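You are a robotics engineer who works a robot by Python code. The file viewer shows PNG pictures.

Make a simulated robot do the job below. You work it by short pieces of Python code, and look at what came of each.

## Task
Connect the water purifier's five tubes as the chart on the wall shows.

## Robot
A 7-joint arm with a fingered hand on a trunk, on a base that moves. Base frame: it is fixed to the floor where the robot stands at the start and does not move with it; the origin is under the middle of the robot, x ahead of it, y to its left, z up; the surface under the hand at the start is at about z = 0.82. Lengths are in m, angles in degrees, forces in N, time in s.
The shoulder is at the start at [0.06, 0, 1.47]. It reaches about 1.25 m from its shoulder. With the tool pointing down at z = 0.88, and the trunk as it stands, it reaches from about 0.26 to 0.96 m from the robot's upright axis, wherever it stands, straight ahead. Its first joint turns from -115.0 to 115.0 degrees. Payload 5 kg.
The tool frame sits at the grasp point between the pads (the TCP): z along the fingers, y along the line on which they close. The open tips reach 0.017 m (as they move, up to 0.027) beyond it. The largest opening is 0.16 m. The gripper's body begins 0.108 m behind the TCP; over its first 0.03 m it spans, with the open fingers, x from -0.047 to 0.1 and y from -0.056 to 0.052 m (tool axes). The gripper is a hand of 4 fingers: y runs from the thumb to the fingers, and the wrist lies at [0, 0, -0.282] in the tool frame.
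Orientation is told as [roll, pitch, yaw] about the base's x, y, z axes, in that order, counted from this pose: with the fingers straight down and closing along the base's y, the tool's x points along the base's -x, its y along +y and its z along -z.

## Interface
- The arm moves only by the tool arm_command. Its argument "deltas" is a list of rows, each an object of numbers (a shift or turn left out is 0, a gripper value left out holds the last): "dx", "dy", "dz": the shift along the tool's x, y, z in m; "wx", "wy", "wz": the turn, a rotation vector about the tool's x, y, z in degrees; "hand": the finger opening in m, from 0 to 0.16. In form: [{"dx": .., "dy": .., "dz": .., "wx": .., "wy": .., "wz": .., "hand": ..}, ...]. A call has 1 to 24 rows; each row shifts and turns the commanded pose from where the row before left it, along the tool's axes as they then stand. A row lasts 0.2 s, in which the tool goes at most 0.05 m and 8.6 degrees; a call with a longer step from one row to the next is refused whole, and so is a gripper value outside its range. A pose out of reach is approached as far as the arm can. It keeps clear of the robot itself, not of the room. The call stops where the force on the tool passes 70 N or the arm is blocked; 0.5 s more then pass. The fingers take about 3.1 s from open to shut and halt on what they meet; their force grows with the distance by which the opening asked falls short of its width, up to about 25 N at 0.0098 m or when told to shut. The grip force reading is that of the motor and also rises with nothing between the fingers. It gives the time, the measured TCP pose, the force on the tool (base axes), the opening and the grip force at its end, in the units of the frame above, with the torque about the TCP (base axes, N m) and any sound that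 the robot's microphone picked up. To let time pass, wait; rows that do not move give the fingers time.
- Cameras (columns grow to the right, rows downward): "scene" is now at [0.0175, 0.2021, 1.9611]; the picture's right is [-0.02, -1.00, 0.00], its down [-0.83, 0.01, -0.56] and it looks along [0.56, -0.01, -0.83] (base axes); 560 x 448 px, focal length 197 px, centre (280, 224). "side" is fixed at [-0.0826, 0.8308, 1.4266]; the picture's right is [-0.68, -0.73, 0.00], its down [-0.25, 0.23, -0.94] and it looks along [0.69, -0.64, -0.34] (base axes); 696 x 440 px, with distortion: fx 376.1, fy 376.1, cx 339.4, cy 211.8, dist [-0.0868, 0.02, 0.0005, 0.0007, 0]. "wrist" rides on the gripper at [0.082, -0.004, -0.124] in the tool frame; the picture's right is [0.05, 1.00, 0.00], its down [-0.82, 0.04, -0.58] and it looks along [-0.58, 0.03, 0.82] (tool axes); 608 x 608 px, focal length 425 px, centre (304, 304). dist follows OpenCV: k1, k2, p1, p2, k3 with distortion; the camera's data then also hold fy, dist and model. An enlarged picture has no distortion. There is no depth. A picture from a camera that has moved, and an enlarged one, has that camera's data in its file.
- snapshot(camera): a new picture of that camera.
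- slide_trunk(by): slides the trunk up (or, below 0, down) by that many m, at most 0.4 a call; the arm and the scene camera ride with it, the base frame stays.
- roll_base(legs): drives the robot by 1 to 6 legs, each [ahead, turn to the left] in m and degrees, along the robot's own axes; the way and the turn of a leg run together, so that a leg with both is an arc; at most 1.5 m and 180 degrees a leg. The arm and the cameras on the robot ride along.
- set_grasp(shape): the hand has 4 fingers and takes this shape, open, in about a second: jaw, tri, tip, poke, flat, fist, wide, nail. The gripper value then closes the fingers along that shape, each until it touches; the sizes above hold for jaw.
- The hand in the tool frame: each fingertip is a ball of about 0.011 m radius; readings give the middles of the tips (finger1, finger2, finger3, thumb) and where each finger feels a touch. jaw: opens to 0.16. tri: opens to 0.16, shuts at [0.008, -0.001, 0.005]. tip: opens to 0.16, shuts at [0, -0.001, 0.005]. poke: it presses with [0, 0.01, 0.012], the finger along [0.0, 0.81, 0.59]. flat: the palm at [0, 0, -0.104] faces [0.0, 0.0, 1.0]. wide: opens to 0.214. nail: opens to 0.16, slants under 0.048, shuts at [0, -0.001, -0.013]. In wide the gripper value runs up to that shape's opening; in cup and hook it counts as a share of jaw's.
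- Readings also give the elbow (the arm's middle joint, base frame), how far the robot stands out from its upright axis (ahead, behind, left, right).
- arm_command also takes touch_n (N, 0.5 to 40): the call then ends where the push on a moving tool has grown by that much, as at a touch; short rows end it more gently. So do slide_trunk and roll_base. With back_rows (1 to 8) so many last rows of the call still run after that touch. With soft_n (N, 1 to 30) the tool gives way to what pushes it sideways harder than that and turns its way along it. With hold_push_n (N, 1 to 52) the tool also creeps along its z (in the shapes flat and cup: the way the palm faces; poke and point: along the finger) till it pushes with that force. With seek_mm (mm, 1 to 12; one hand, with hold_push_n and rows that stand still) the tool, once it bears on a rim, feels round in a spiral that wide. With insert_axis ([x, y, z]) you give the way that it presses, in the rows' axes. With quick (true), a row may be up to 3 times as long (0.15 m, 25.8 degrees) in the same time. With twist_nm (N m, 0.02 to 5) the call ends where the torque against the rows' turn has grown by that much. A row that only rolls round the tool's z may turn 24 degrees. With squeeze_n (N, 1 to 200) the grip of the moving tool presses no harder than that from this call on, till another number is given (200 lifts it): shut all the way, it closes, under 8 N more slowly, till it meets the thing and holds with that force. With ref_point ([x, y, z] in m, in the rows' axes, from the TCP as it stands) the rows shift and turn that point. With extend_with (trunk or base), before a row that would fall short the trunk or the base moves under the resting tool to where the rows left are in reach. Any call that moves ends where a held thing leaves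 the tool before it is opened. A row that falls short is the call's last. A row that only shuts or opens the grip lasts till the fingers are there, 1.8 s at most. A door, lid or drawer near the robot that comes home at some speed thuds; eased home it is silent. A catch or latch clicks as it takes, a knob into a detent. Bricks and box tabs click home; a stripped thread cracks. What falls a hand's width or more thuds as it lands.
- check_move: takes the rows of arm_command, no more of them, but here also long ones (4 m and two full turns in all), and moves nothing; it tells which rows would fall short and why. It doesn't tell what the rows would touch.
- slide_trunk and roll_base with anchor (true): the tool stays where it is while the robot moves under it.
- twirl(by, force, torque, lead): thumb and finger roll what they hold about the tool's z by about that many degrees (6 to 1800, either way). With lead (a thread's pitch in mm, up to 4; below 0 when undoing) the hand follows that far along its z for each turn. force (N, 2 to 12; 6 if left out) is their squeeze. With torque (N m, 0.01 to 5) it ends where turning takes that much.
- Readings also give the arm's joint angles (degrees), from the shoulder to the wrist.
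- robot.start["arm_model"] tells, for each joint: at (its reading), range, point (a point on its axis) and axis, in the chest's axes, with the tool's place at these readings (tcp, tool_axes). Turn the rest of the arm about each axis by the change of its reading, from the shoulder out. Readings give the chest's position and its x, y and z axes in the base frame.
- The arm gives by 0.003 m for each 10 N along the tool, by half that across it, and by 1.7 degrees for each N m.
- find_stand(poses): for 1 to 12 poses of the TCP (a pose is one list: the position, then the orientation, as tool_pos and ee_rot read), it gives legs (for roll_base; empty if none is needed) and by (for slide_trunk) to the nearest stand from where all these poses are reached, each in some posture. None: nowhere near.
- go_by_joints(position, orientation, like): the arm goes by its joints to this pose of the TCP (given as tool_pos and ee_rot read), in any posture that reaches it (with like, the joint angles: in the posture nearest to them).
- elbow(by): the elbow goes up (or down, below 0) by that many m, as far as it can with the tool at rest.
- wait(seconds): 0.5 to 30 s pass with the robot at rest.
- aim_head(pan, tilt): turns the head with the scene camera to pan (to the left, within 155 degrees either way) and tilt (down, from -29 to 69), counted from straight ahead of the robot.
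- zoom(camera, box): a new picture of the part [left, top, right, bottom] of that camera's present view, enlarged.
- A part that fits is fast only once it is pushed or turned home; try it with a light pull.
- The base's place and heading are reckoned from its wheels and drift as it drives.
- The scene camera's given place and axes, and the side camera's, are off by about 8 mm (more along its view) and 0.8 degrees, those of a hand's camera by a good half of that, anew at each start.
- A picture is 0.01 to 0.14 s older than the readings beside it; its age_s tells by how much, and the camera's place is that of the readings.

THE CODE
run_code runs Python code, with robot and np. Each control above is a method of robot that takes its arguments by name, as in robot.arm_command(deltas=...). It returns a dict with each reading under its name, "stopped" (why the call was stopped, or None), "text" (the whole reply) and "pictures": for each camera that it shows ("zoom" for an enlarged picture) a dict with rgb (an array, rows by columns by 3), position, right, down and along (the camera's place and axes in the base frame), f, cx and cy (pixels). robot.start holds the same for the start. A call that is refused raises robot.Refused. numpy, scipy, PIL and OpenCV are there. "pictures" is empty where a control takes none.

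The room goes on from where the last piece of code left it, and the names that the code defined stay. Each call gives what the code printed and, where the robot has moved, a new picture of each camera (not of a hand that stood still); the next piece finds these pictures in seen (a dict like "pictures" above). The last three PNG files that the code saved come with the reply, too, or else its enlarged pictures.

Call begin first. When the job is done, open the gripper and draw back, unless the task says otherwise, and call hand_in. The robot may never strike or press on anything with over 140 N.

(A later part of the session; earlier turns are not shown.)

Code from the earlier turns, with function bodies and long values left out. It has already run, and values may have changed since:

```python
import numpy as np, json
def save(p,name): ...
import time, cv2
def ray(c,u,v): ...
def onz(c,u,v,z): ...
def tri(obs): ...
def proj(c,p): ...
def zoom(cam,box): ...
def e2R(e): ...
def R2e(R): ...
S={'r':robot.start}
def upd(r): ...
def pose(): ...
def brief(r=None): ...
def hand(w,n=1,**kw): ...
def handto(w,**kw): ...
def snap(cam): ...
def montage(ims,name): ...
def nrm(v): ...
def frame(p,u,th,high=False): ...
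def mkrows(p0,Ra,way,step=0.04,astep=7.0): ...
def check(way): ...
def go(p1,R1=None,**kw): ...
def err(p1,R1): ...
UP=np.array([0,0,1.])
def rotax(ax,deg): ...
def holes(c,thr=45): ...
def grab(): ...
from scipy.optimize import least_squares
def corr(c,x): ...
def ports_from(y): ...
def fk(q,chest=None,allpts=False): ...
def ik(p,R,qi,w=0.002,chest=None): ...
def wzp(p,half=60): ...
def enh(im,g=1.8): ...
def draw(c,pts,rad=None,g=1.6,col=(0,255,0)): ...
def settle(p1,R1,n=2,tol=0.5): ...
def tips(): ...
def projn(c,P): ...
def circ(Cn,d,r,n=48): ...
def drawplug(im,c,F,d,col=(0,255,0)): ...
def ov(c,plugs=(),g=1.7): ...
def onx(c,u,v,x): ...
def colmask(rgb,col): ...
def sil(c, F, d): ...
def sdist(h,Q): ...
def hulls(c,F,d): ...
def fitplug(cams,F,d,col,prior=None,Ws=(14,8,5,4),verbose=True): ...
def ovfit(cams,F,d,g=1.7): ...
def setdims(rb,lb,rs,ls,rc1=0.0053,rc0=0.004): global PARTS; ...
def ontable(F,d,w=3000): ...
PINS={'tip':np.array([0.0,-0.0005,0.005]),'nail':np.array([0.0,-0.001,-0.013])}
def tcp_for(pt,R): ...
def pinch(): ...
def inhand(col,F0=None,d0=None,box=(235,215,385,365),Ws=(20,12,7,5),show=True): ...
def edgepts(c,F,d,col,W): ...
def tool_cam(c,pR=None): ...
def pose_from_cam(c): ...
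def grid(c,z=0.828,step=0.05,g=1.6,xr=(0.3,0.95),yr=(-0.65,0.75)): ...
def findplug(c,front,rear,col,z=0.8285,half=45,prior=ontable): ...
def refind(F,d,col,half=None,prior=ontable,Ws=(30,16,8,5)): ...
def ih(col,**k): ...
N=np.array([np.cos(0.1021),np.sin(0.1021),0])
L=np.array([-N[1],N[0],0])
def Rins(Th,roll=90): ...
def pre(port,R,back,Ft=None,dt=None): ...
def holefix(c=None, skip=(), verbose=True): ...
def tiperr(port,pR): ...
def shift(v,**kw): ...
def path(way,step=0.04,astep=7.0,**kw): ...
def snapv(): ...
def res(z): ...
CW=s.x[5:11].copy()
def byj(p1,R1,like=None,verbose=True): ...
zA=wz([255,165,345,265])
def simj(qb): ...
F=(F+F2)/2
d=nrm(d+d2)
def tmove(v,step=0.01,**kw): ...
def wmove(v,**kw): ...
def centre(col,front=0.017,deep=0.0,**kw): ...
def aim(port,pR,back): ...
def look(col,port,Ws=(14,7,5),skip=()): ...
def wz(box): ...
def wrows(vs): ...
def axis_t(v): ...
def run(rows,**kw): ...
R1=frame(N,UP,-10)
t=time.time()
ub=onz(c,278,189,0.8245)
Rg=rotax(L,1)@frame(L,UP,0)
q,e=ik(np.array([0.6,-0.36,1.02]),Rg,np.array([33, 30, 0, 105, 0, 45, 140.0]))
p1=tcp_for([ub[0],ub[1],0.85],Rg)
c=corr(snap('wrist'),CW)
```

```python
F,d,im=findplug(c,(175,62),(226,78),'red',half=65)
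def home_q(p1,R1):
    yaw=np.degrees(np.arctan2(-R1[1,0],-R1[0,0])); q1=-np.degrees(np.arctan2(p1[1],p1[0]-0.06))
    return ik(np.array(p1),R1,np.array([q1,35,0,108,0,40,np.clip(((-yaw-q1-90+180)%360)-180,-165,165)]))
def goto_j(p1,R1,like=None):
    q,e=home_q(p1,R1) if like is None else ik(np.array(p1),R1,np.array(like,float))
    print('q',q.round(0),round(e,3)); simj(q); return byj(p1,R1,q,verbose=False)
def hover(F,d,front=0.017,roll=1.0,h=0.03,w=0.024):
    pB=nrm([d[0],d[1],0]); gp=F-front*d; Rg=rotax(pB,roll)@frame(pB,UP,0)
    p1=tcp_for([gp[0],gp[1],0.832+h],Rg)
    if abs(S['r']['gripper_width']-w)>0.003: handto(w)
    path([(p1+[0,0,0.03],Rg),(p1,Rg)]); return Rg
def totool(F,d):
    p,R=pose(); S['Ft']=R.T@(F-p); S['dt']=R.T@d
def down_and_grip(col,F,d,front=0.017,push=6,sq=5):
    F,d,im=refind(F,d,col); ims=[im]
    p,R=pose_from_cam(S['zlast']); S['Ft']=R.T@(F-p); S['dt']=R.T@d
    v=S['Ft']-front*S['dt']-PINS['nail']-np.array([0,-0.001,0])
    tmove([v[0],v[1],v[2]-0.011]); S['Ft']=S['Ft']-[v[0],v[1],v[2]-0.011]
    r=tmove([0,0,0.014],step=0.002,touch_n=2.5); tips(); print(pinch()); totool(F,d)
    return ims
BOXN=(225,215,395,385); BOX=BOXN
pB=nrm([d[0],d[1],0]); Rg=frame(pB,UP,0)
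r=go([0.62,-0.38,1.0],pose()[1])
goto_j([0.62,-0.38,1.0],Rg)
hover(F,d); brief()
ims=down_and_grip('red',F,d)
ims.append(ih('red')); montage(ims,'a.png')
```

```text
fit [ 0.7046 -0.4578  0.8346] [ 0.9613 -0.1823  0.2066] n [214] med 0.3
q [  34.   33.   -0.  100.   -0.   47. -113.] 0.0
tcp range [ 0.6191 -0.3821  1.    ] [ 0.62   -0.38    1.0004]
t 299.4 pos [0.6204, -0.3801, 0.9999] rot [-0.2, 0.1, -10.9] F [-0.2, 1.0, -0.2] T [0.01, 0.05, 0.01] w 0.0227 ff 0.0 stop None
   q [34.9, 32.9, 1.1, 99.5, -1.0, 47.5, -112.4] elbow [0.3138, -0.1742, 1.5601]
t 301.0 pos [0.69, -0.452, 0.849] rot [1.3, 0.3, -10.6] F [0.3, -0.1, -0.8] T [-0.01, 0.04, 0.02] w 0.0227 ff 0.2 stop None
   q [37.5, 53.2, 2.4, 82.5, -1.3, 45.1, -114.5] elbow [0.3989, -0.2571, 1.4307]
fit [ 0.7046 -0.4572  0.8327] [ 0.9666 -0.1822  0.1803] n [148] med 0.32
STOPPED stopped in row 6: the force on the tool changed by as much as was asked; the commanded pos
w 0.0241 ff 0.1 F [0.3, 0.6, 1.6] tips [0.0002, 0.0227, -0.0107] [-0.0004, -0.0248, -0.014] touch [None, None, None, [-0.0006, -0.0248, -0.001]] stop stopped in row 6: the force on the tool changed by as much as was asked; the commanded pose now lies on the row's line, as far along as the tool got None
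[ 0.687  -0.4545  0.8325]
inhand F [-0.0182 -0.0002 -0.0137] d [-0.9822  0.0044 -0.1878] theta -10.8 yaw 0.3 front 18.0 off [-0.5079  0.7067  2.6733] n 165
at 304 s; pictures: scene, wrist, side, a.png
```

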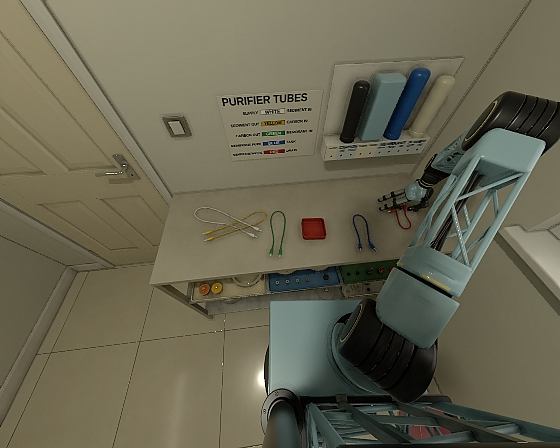

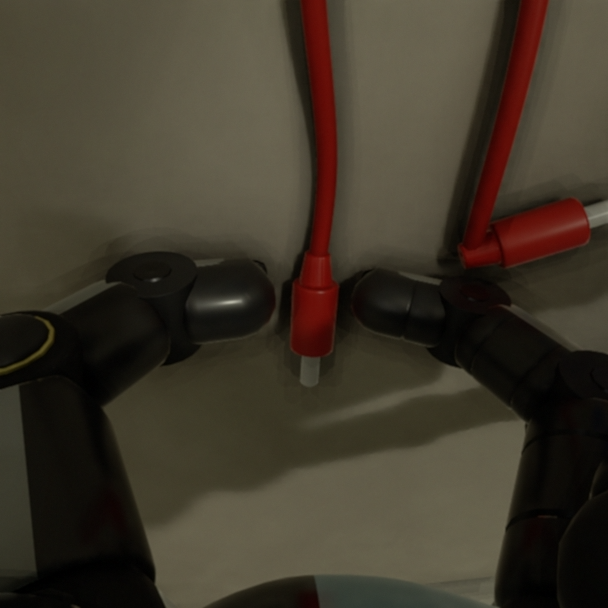

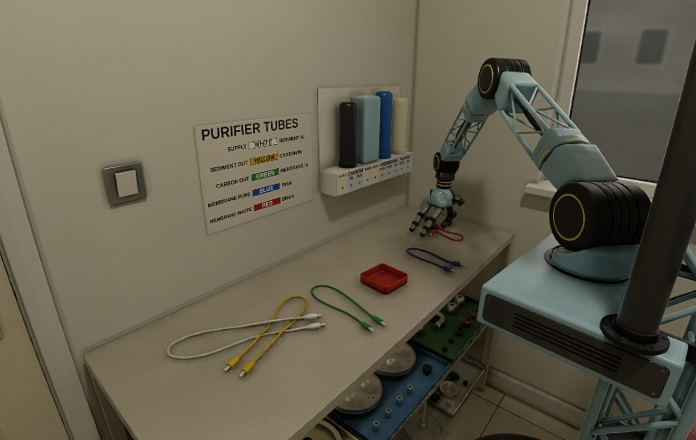

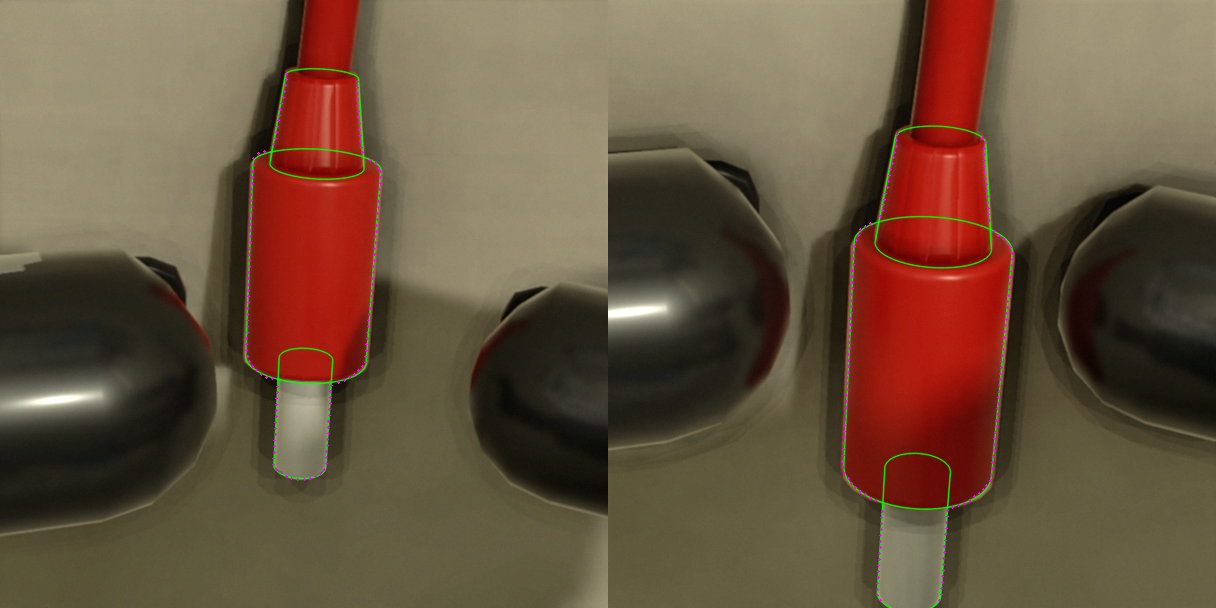

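```python
r=hand(0.0,squeeze_n=5,hold_push_n=6); tips(); i0=ih('red')
r=wmove([0,0,0.03],step=0.008); tips()
r=hand(0.0,squeeze_n=15)
ims=[i0]
for k in range(5):
    upd(robot.wait(seconds=6)); print(S['r']['clock']); tips(); im=ih('red',Ws=(12,6,4))
    if k in (1,4): ims.append(im)
montage(ims,'a.png')
```

```text
w 0.0102 ff 4.7 F [0.5, 2.6, 7.4] tips [-0.0004, 0.014, -0.0121] [0.0006, -0.0192, -0.0145] touch [[0.0301, 0.112, 0.0031], [-0.0002, 0.0066, -0.0102], [-0.03, 0.1119, 0.0028], [-0.0004, -0.0124, -0.009]] stop None None
inhand F [-0.0181 -0.0028 -0.0142] d [-0.9816 -0.0251 -0.1891] theta -10.9 yaw -1.4 front 18.1 off [-0.4009 -1.3452  2.2595] n 109
w 0.0099 ff 5.2 F [-0.3, -0.5, 0.0] tips [-0.0004, 0.014, -0.0121] [0.0, -0.0182, -0.0135] touch [None, [0.0002, 0.006, -0.0098], None, [-0.0013, -0.0089, -0.0108]] stop None None
313.6
w 0.0074 ff 14.6 F [-0.3, 0.1, 0.7] tips [0.0004, 0.0131, -0.0118] [0.0002, -0.0179, -0.0137] touch [None, [-0.0002, 0.0066, -0.0095], None, [-0.0008, -0.0085, -0.0112]] stop None None
inhand F [-0.0186 -0.0027 -0.0139] d [-0.9742 -0.0171 -0.2251] theta -13.0 yaw -1.0 front 18.3 off [-0.7172 -1.3852  3.2088] n 103
319.6
w 0.0074 ff 15.1 F [-0.2, -0.1, 0.0] tips [0.0004, 0.0131, -0.0118] [0.0002, -0.0179, -0.0137] touch [None, [-0.0003, 0.0056, -0.0094], None, [-0.001, -0.0091, -0.0111]] stop None None
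inhand F [-0.0186 -0.0027 -0.0139] d [-0.9743 -0.0171 -0.2247] theta -13.0 yaw -1.0 front 18.3 off [-0.7186 -1.3856  3.2209] n 103
325.6
w 0.0074 ff 15.2 F [0.2, 0.9, -0.4] tips [0.0004, 0.0131, -0.0118] [0.0002, -0.0179, -0.0137] touch [None, [0.0002, 0.0063, -0.0101], None, [-0.0015, -0.0096, -0.0112]] stop None None
inhand F [-0.0185 -0.0027 -0.0139] d [-0.9741 -0.0171 -0.2256] theta -13.0 yaw -1.0 front 18.3 off [-0.7165 -1.3869  3.1982] n 103
331.6
w 0.0074 ff 14.3 F [0.1, 0.1, -0.9] tips [0.0004, 0.0131, -0.0118] [0.0002, -0.0179, -0.0137] touch [None, [0.0009, 0.0058, -0.0094], None, [-0.0012, -0.009, -0.011]] stop None None
inhand F [-0.0187 -0.0027 -0.0138] d [-0.9738 -0.0173 -0.2267] theta -13.1 yaw -1.0 front 18.4 off [-0.755  -1.3737  3.3482] n 104
337.6
w 0.0074 ff 14.9 F [0.0, 0.6, -0.2] tips [0.0004, 0.0131, -0.0118] [0.0002, -0.0179, -0.0137] touch [None, [0.0007, 0.0059, -0.0097], None, [-0.001, -0.0092, -0.0102]] stop None None
inhand F [-0.0186 -0.0027 -0.0139] d [-0.9742 -0.0171 -0.2251] theta -13.0 yaw -1.0 front 18.3 off [-0.7188 -1.386   3.2164] n 103
at 338 s; pictures: scene, wrist, side, a.png
```

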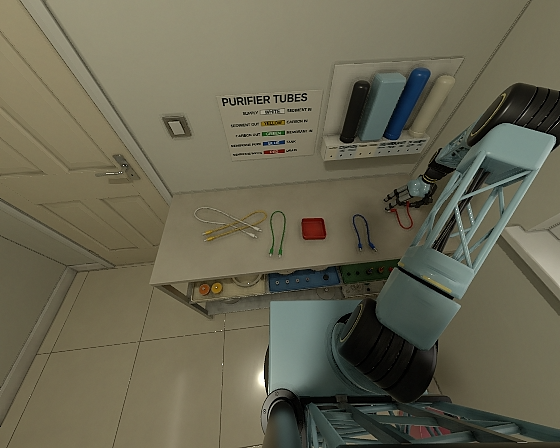

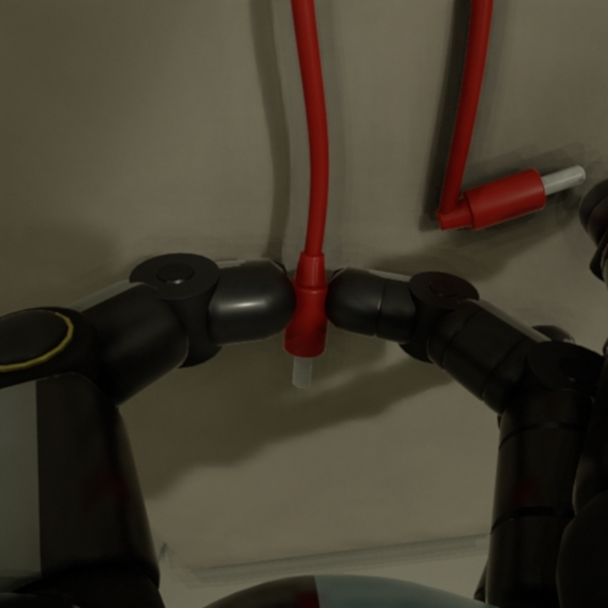

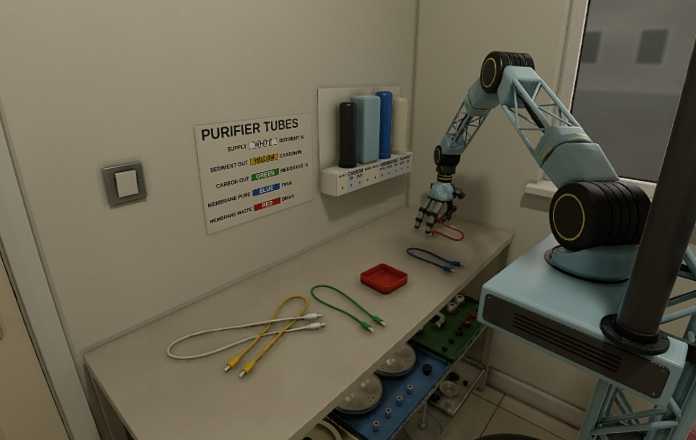

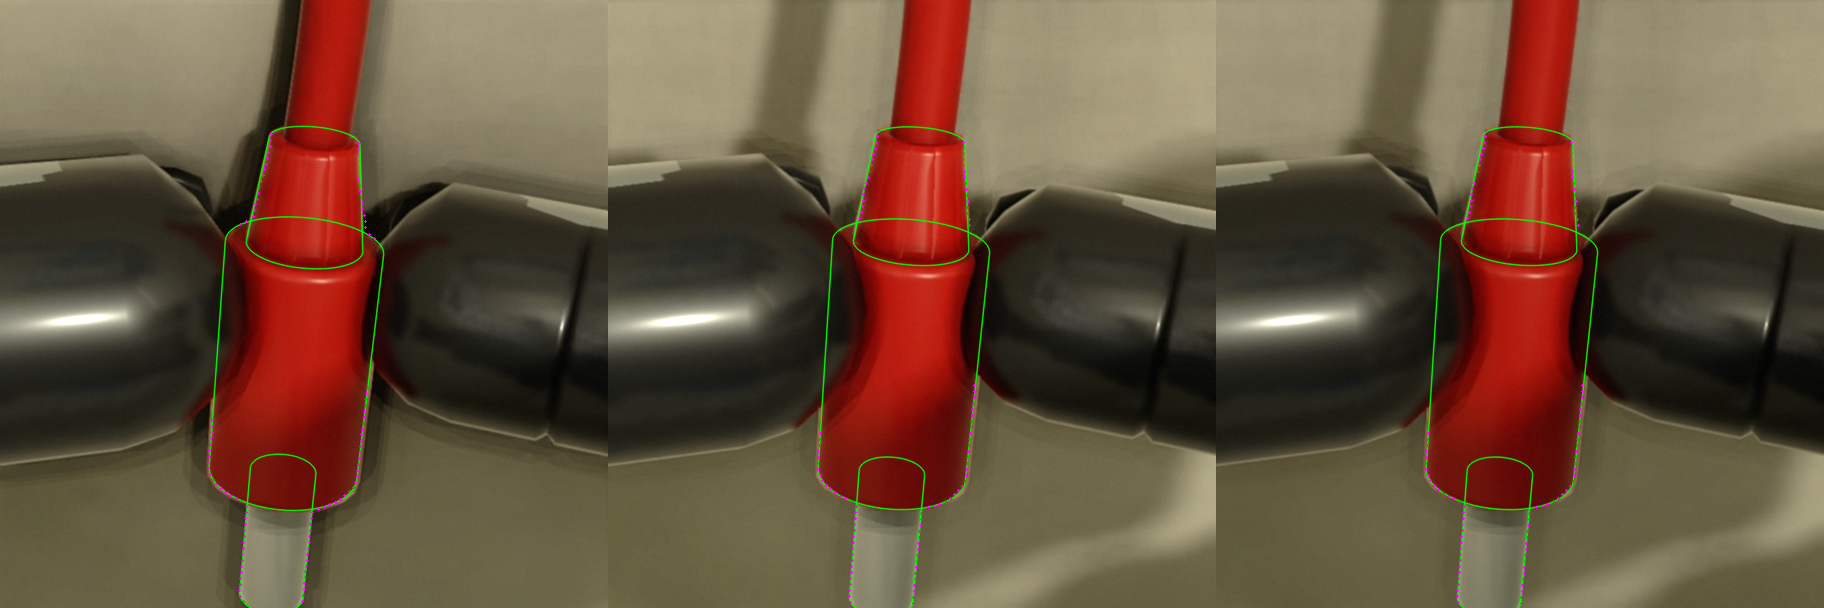

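```python
BOX=BOXN=(220,220,400,400)
i0=ih('red')
for k in range(3):
    r=run(wrows([[0,0,0.005],[0,0,0.005],[0,0,-0.005],[0,0,-0.005]]*6)); print(r['clock']); tips(); im=ih('red',Ws=(12,6,4))
p,R=pose(); pB=-R[:,0]
r=go(p+[-0.02,0.05,0.04],rotax(pB,35)@R,step=0.02,astep=4); tips(); im=ih('red',Ws=(12,6,4))
for k in range(2):
    r=run(wrows([[0,0,0.005],[0,0,0.005],[0,0,-0.005],[0,0,-0.005]]*6)); print(r['clock']); tips(); im=ih('red',Ws=(12,6,4))
montage([i0,im],'a.png')
```

```text
inhand F [-0.0188 -0.0027 -0.0137] d [-0.9694 -0.018  -0.2449] theta -14.2 yaw -1.0 front 18.5 off [-0.9306 -1.3541  3.7825] n 106
342.7
w 0.0074 ff 14.9 F [1.1, -0.4, 0.1] tips [0.0004, 0.0131, -0.0118] [0.0002, -0.0179, -0.0137] touch [None, [-0.0004, 0.0056, -0.0089], None, [-0.0011, -0.0092, -0.0108]] stop None None
inhand F [-0.0188 -0.0027 -0.0137] d [-0.9691 -0.0173 -0.2461] theta -14.2 yaw -1.0 front 18.5 off [-0.9401 -1.3533  3.7975] n 107
348.0
w 0.0074 ff 14.8 F [-0.3, 1.2, -0.1] tips [0.0004, 0.0131, -0.0118] [0.0002, -0.0179, -0.0137] touch [None, [-0.0002, 0.0063, -0.0098], None, [-0.0014, -0.0087, -0.0113]] stop None None
inhand F [-0.0189 -0.0027 -0.0137] d [-0.9686 -0.0172 -0.2479] theta -14.4 yaw -1.0 front 18.5 off [-0.9697 -1.351   3.883 ] n 108
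353.3
w 0.0073 ff 15.3 F [-0.2, -0.7, 0.3] tips [0.0004, 0.0131, -0.0118] [0.0002, -0.0179, -0.0137] touch [None, [-0.0004, 0.0054, -0.0105], None, [-0.0009, -0.0092, -0.0111]] stop None None
inhand F [-0.0189 -0.0027 -0.0136] d [-0.9681 -0.0168 -0.2501] theta -14.5 yaw -1.0 front 18.5 off [-1.0084 -1.3502  3.9936] n 106
w 0.0076 ff 15.0 F [1.1, -0.1, -0.8] tips [0.0004, 0.0131, -0.0118] [0.0002, -0.0179, -0.0137] touch [None, [0.0003, 0.0052, -0.0103], None, [-0.001, -0.0088, -0.0108]] stop None None
inhand F [-0.0203 -0.0025 -0.0119] d [-0.9685 -0.006  -0.2488] theta -14.4 yaw -0.3 front 19.4 off [-1.5265 -1.3744  5.9752] n 107
362.2
w 0.0077 ff 6.8 F [0.2, 0.5, -0.6] tips [0.0004, 0.0131, -0.0118] [0.0002, -0.0179, -0.0137] touch [None, [-0.0008, 0.0049, -0.0091], None, [-0.0011, -0.0086, -0.01]] stop None None
inhand F [-0.0204 -0.0019 -0.0122] d [-0.9358  0.0409 -0.35  ] theta -20.5 yaw 2.3 front 18.7 off [-2.8385 -1.6935  7.391 ] n 111
368.7
w 0.0073 ff 6.1 F [-0.3, 0.1, -0.5] tips [0.0007, 0.0119, -0.0111] [0.0002, -0.0179, -0.0137] touch [None, [-0.0011, 0.005, -0.0055], None, [-0.0011, -0.0088, -0.0051]] stop None None
inhand F [-0.0214 -0.0019 -0.0108] d [-0.9163  0.0405 -0.3984] theta -23.5 yaw 2.3 front 18.7 off [-4.2571 -1.6784  9.6202] n 109
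at 369 s; pictures: scene, wrist, side, a.png
```

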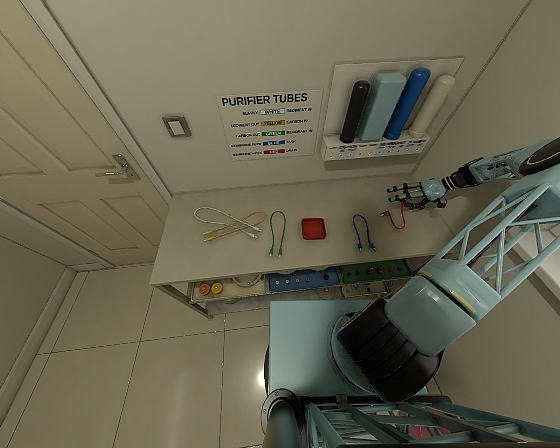

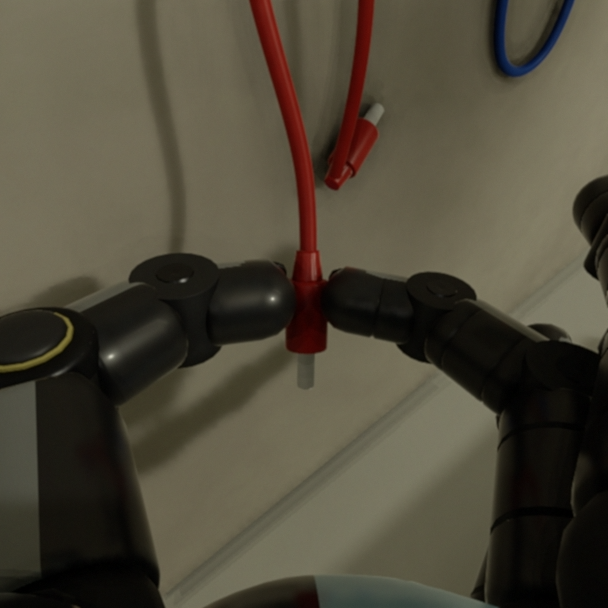

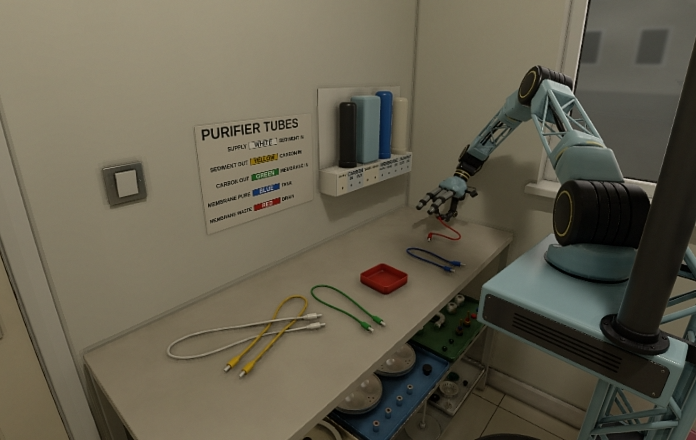

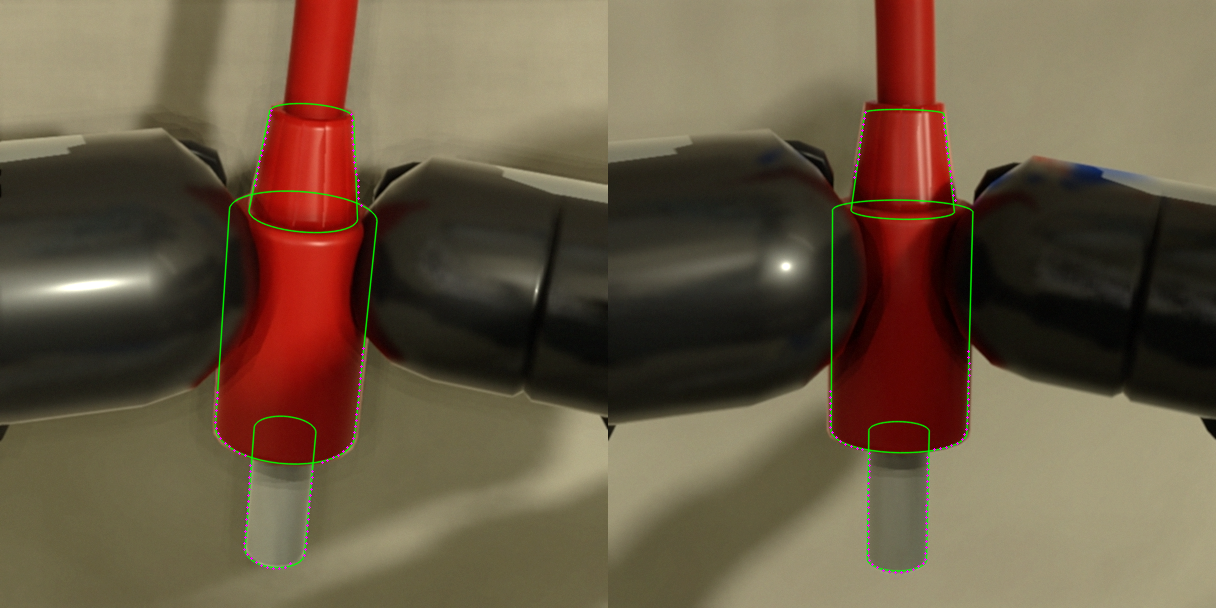

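```python
brief(); print(S['r']['stands out'])
p,R=pose()
pB=nrm([1,0.25,0]); Rg=frame(pB,UP,0)
r=path([([0.70,-0.40,0.87],Rg),([0.715,-0.40,0.838],Rg)],step=0.02,astep=6); tips()
r=wmove([0,0,-0.012],step=0.003,touch_n=4); tips()
handto(0.028); r=wmove([0,0,0.10],step=0.03); brief()
upd(robot.wait(seconds=0.5))
c=corr(snap('wrist'),CW)
montage([grid(c,g=2.0)],'a.png')
```

```text
t 368.7 pos [0.666, -0.4046, 0.8861] rot [36.4, 0.0, -10.4] F [-0.3, 0.1, -0.5] T [0.0, 0.01, -0.04] w 0.0073 ff 6.1 stop None
   q [55.6, 59.1, 18.8, 75.8, 15.1, 67.8, -130.7] elbow [0.3248, -0.3626, 1.3876]
[0.724, 0.31, 0.35, 0.636]
w 0.0054 ff 15.3 F [0.2, -0.3, 0.3] tips [0.0007, 0.0119, -0.0111] [0.0002, -0.0179, -0.0137] touch [None, [-0.0011, 0.005, -0.0039], None, [0.0006, -0.0092, -0.0034]] stop None None
STOPPED stopped in row 4: the force on the tool changed by as much as was asked; the commanded pos
w 0.0054 ff 15.4 F [0.3, -0.2, 2.1] tips [0.0007, 0.0119, -0.0111] [0.0002, -0.0179, -0.0137] touch [[0.029, 0.0944, 0.0141], [-0.0006, 0.0057, -0.0043], [-0.0305, 0.0949, 0.0139], [-0.0001, -0.009, -0.0044]] stop stopped in row 4: the force on the tool changed by as much as was asked; the commanded pose now lies on the row's line, as far along as the tool got None
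t 375.8 pos [0.7155, -0.397, 0.9325] rot [-0.2, 0.0, 13.8] F [-0.1, 1.2, 0.5] T [0.03, -0.02, -0.01] w 0.0277 ff 0.0 stop None
   q [37.0, 46.3, 9.0, 84.7, -8.7, 49.5, -128.9] elbow [0.3762, -0.2301, 1.4829]
at 376 s; pictures: scene, wrist, side, a.png
```

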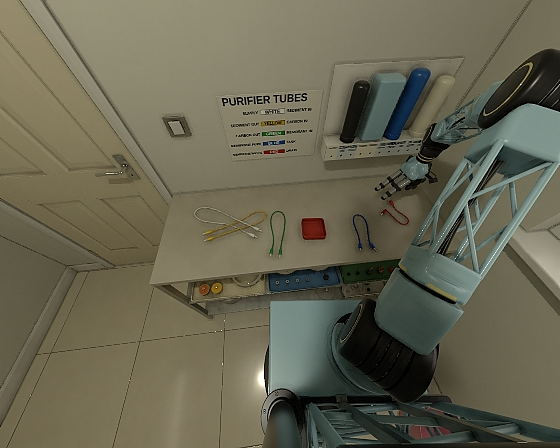

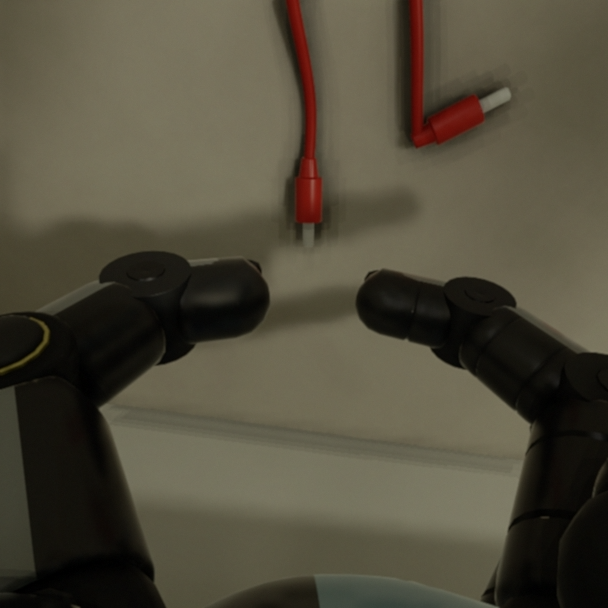

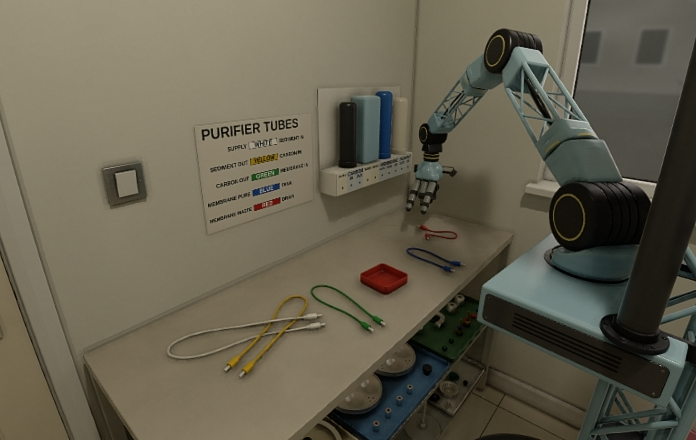

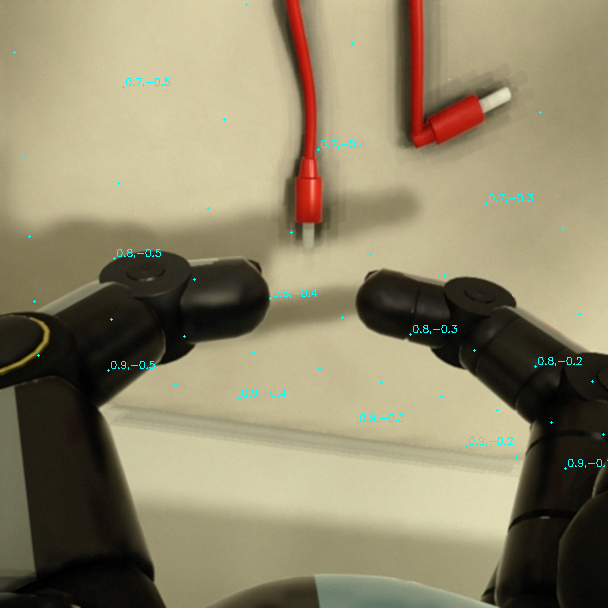

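```python
Fr,dr,im=findplug(c,(308,219),(309,178),'red')
Rt=frame(nrm(N+L),UP,-10)
r=path([([0.62,-0.25,0.98],frame(N,UP,0)),([0.53,0.0,0.93],frame(N,UP,-15))]); upd(robot.wait(seconds=0.5)); handto(0.10); cA=corr(snap('wrist'),CW)
r=go([0.53,-0.03,0.92],frame(nrm(N+1.5*L),UP,5)); upd(robot.wait(seconds=0.5)); cB=corr(snap('wrist'),CW); brief()
montage([grid(cA,z=0.848),grid(cB,z=0.848)],'a.png')
```

```text
fit [ 0.737  -0.3938  0.8347] [0.939  0.2853 0.1921] n [216] med 0.35
t 383.9 pos [0.5295, -0.0315, 0.9216] rot [0.0, -4.6, 62.1] F [0.3, 1.1, 0.4] T [-0.02, -0.04, 0.01] w 0.0995 ff 0.1 stop None
   q [29.5, 25.8, 26.3, 133.1, -18.1, 22.8, -141.1] elbow [0.2895, -0.1061, 1.6001]
at 384 s; pictures: scene, wrist, side, a.png
```

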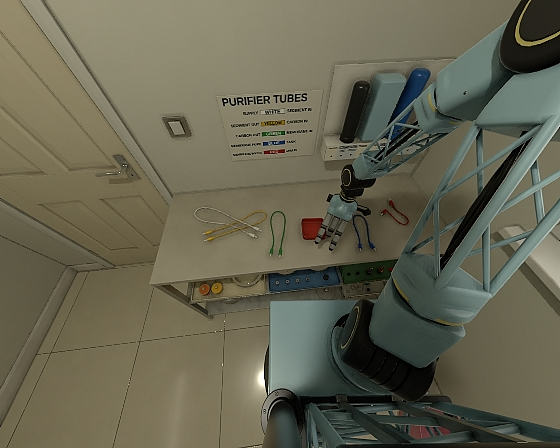

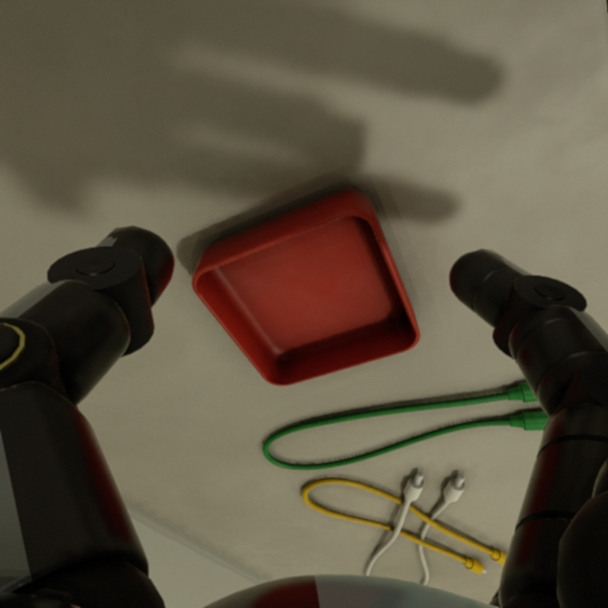

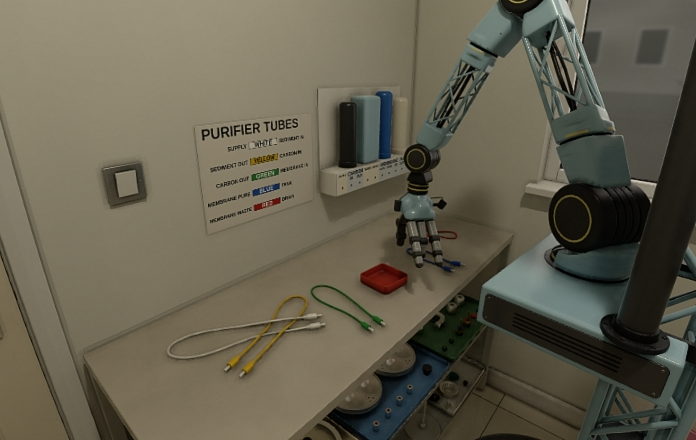

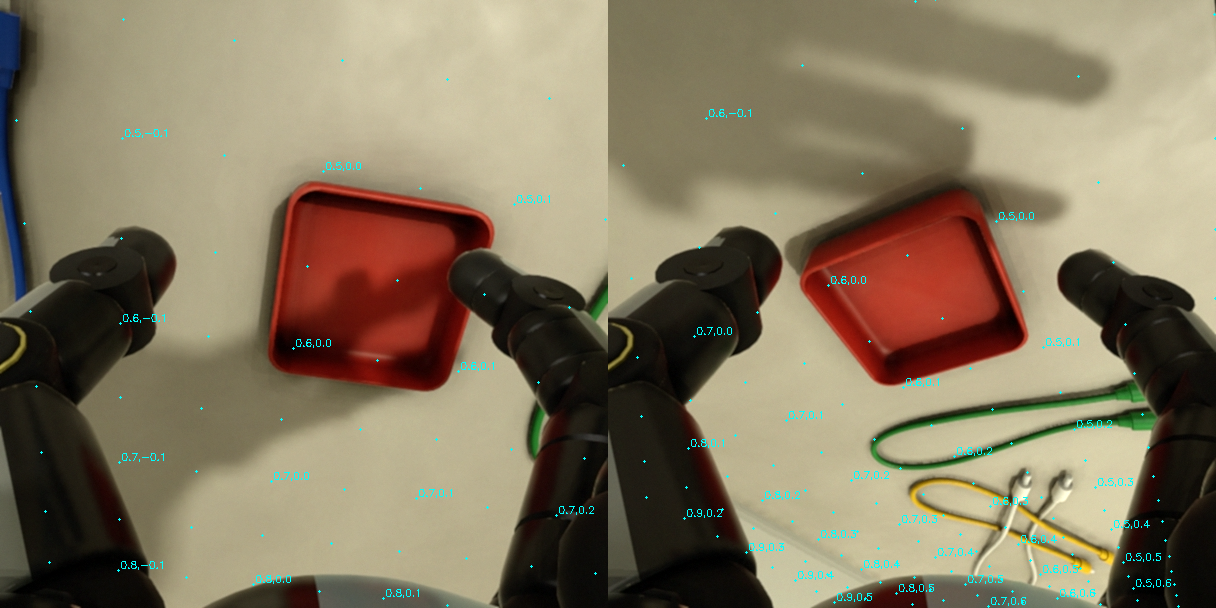

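```python
print(tri([(cA,301,187),(cB,364,213)]),tri([(cA,273,366),(cB,198,279)]),tri([(cA,442,384),(cB,277,383)]),tri([(cA,490,218),(cB,416,343)]))
rimA=[(330,187),(400,196),(460,206),(288,220),(280,280),(273,340),(300,375),(360,382),(420,388),(453,360),(466,320)]
rimB=[(340,214),(280,240),(220,263),(210,305),(235,335),(260,368),(300,381),(350,366),(400,352),(410,318),(394,272),(378,232)]
def rimres(x):
    r=[]
    for c,pts in((cA,rimA),(cB,rimB)):
        for u,v in pts:
            P=onz(c,u,v,x[4])[:2]-x[:2]; a=np.array([[np.cos(x[2]),np.sin(x[2])],[-np.sin(x[2]),np.cos(x[2])]])@P
            r.append(np.abs(a).max()-x[3])
    return np.array(r)*1000
s=least_squares(rimres,[0.565,0.035,0,0.048,0.846],loss='soft_l1',x_scale=0.01); print(s.x,s.fun.round(1)); TR=s.x
def rimpts(x):
    a=np.array([np.cos(x[2]),np.sin(x[2]),0]);b=np.array([-a[1],a[0],0]);C=np.array([x[0],x[1],x[4]])
    return np.array([C+x[3]*(i*a+j*b) for i,j in((1,1),(1,-1),(-1,-1),(-1,1))])
ims=[]
for c in (cA,cB):
    im=ov(c); cv2.polylines(im,[np.round(projn(c,rimpts(TR))).astype(np.int32)],True,(0,255,0),1); ims.append(im)
montage(ims,'a.png')
```

```text
(array([ 0.5094, -0.0102,  0.8491]), array([0.0005, 0.0005])) (array([ 0.6095, -0.0104,  0.8513]), array([0.0019, 0.0019])) (array([0.6118, 0.094 , 0.8444]), array([0., 0.])) (array([0.5096, 0.0892, 0.8494]), array([0.0008, 0.0008]))
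[0.5602 0.0402 0.0101 0.0538 0.8485] [ 0.1  1.1  0.7  0.3  0.2 -0.5  2.4  1.9  0.7 -0.3  0.1  0.2 -0.6  0.2 -1.1 -1.8 -1.  -0.1 -0.2  0.5 -2.  -0.4 -0.2]
at 384 s; pictures: a.png
```

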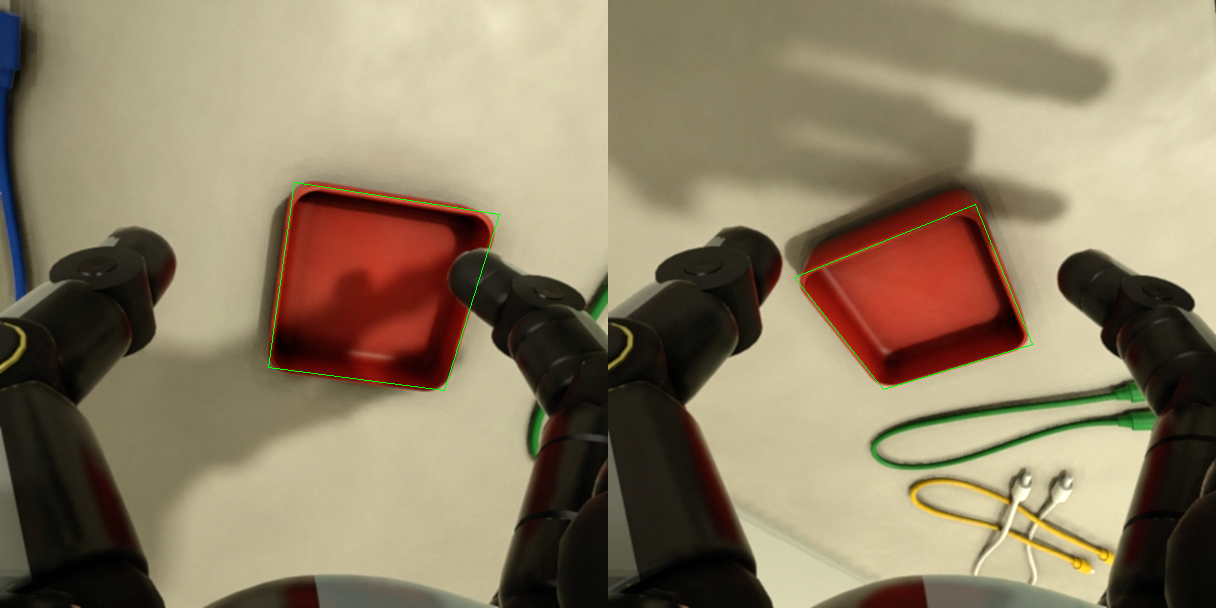

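```python
def grip_lift(col,sq=15,h=0.03):
    r=hand(0.0,squeeze_n=5,hold_push_n=4); tips()
    r=wmove([0,0,h],step=0.008); r=hand(0.0,squeeze_n=sq); tips()
    return ih(col)
r=path([([0.60,-0.2,0.98],frame(N,UP,0))]); handto(0.024)
hover(Fr,dr,roll=0.3,front=0.016); brief()
ims=down_and_grip('red',Fr,dr,front=0.016)
ims.append(grip_lift('red')); montage(ims,'a.png')
```

```text
t 390.8 pos [0.7203, -0.3964, 0.8489] rot [0.1, 0.1, 17.1] F [0.6, -0.7, -0.1] T [-0.03, -0.02, 0.02] w 0.024 ff 0.1 stop None
   q [37.9, 53.2, 10.7, 83.9, -12.3, 44.2, -129.6] elbow [0.4012, -0.2558, 1.4307]
fit [ 0.7381 -0.3937  0.8342] [0.9384 0.2917 0.1853] n [148] med 0.37
STOPPED stopped in row 7: the force on the tool changed by as much as was asked; the commanded pos
w 0.0242 ff 0.1 F [-0.6, -0.1, 1.6] tips [0.0001, 0.0234, -0.012] [-0.0006, -0.0245, -0.0139] touch [None, None, None, [-0.0006, -0.0237, -0.0015]] stop stopped in row 7: the force on the tool changed by as much as was asked; the commanded pose now lies on the row's line, as far along as the tool got None
[ 0.7226 -0.3984  0.8313]
w 0.0108 ff 4.9 F [-0.8, 3.5, 7.3] tips [0.0001, 0.0152, -0.0121] [0.0007, -0.0189, -0.0139] touch [[0.0302, 0.1154, 0.0017], [-0.0003, 0.0057, -0.0108], [-0.0302, 0.1153, 0.0015], [0.0001, -0.0078, -0.0118]] stop None None
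w 0.0092 ff 14.9 F [0.2, 0.5, -0.5] tips [-0.0003, 0.0144, -0.0119] [-0.0004, -0.0182, -0.0144] touch [None, [0.0002, 0.0055, -0.0108], None, [-0.0006, -0.0077, -0.0119]] stop None None
inhand F [-0.0167 -0.0013 -0.0142] d [-0.9704  0.0181 -0.2407] theta -13.9 yaw 1.0 front 16.5 off [-0.6859 -0.5508  2.7234] n 110
at 397 s; pictures: scene, wrist, side, a.png
```

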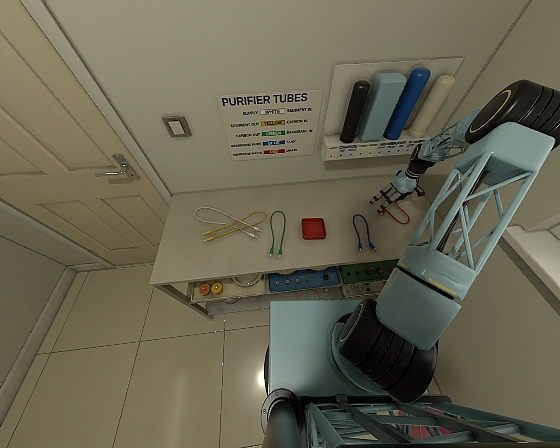

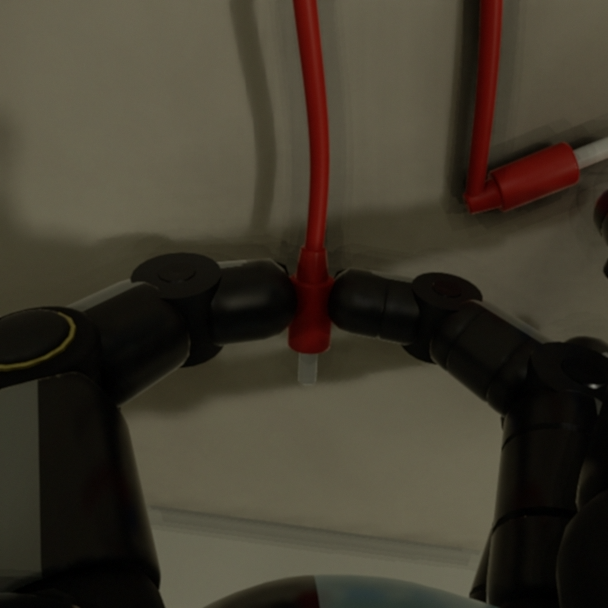

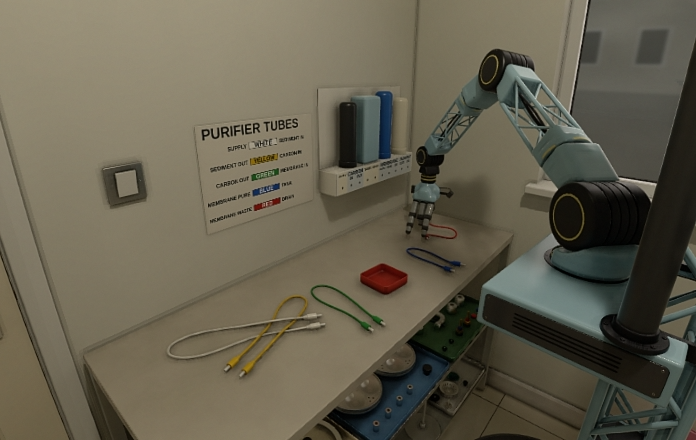

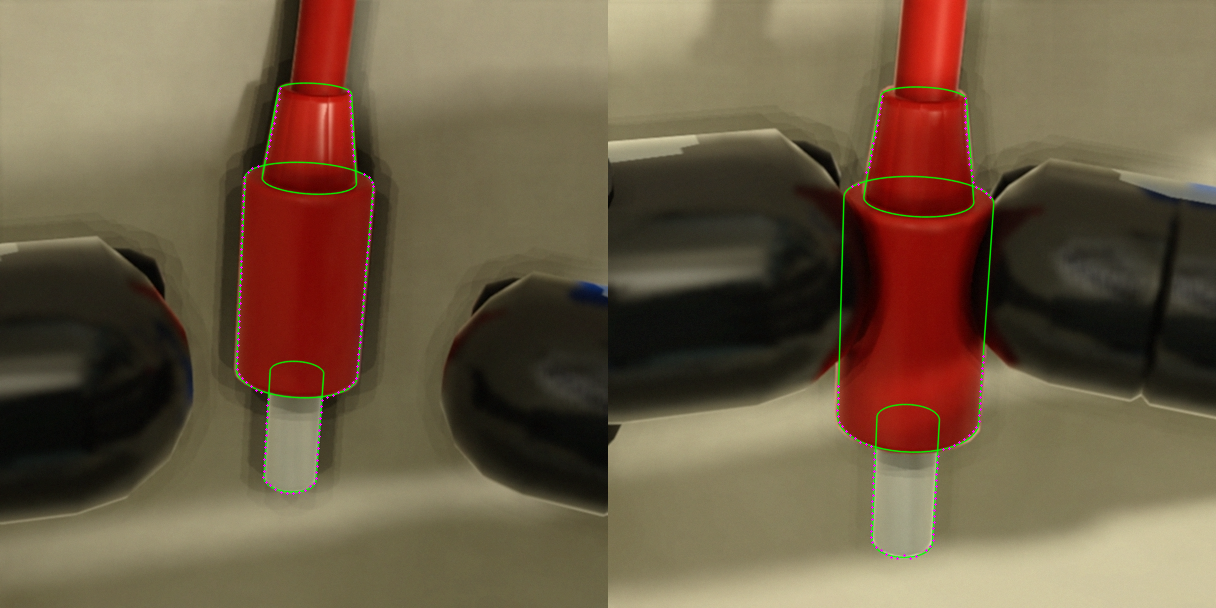

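```python
hand(0.0,squeeze_n=22)
ta=np.array([np.cos(TR[2]),np.sin(TR[2]),0]); tb=np.array([-ta[1],ta[0],0])
RIM=np.array([TR[0],TR[1],TR[4]])+ta*0.054-tb*0.005; RD=-tb
p,R=pose()
Rr=frame(RD,UP,0)
r=path([([0.69,-0.36,1.06],R),([0.66,-0.1,1.06],frame(nrm([1,-1,0]),UP,0)),([0.66,0.13,1.04],Rr),([0.655,0.12,0.91],Rr),(tcp_for(RIM+[0,0,0.035],Rr),Rr)],step=0.025,astep=5); brief(); tips()
i0=ih('red')
c=corr(snap('wrist'),CW); im=ov(c); cv2.polylines(im,[np.round(projn(c,rimpts(TR))).astype(np.int32)],True,(0,255,0),1)
montage([i0,im],'a.png')
```

```text
t 407.6 pos [0.6138, 0.0353, 0.872] rot [-0.1, 0.1, -89.1] F [0.3, 0.3, 0.1] T [0.01, -0.02, 0.0] w 0.0087 ff 22.5 stop None
   q [-4.4, 34.6, -1.1, 120.1, 1.9, 25.3, 1.0] elbow [0.3799, 0.0231, 1.5565]
w 0.0087 ff 22.5 F [0.3, 0.3, 0.1] tips [-0.0003, 0.0144, -0.0119] [0.0004, -0.0175, -0.0144] touch [None, [0.0, 0.0067, -0.0115], None, [-0.0005, -0.0085, -0.0127]] stop None None
inhand F [-0.0182 -0.0009 -0.013 ] d [-0.9672  0.024  -0.253 ] theta -14.7 yaw 1.4 front 17.6 off [-1.1727 -0.282   4.4566] n 87
at 408 s; pictures: scene, wrist, side, a.png
```

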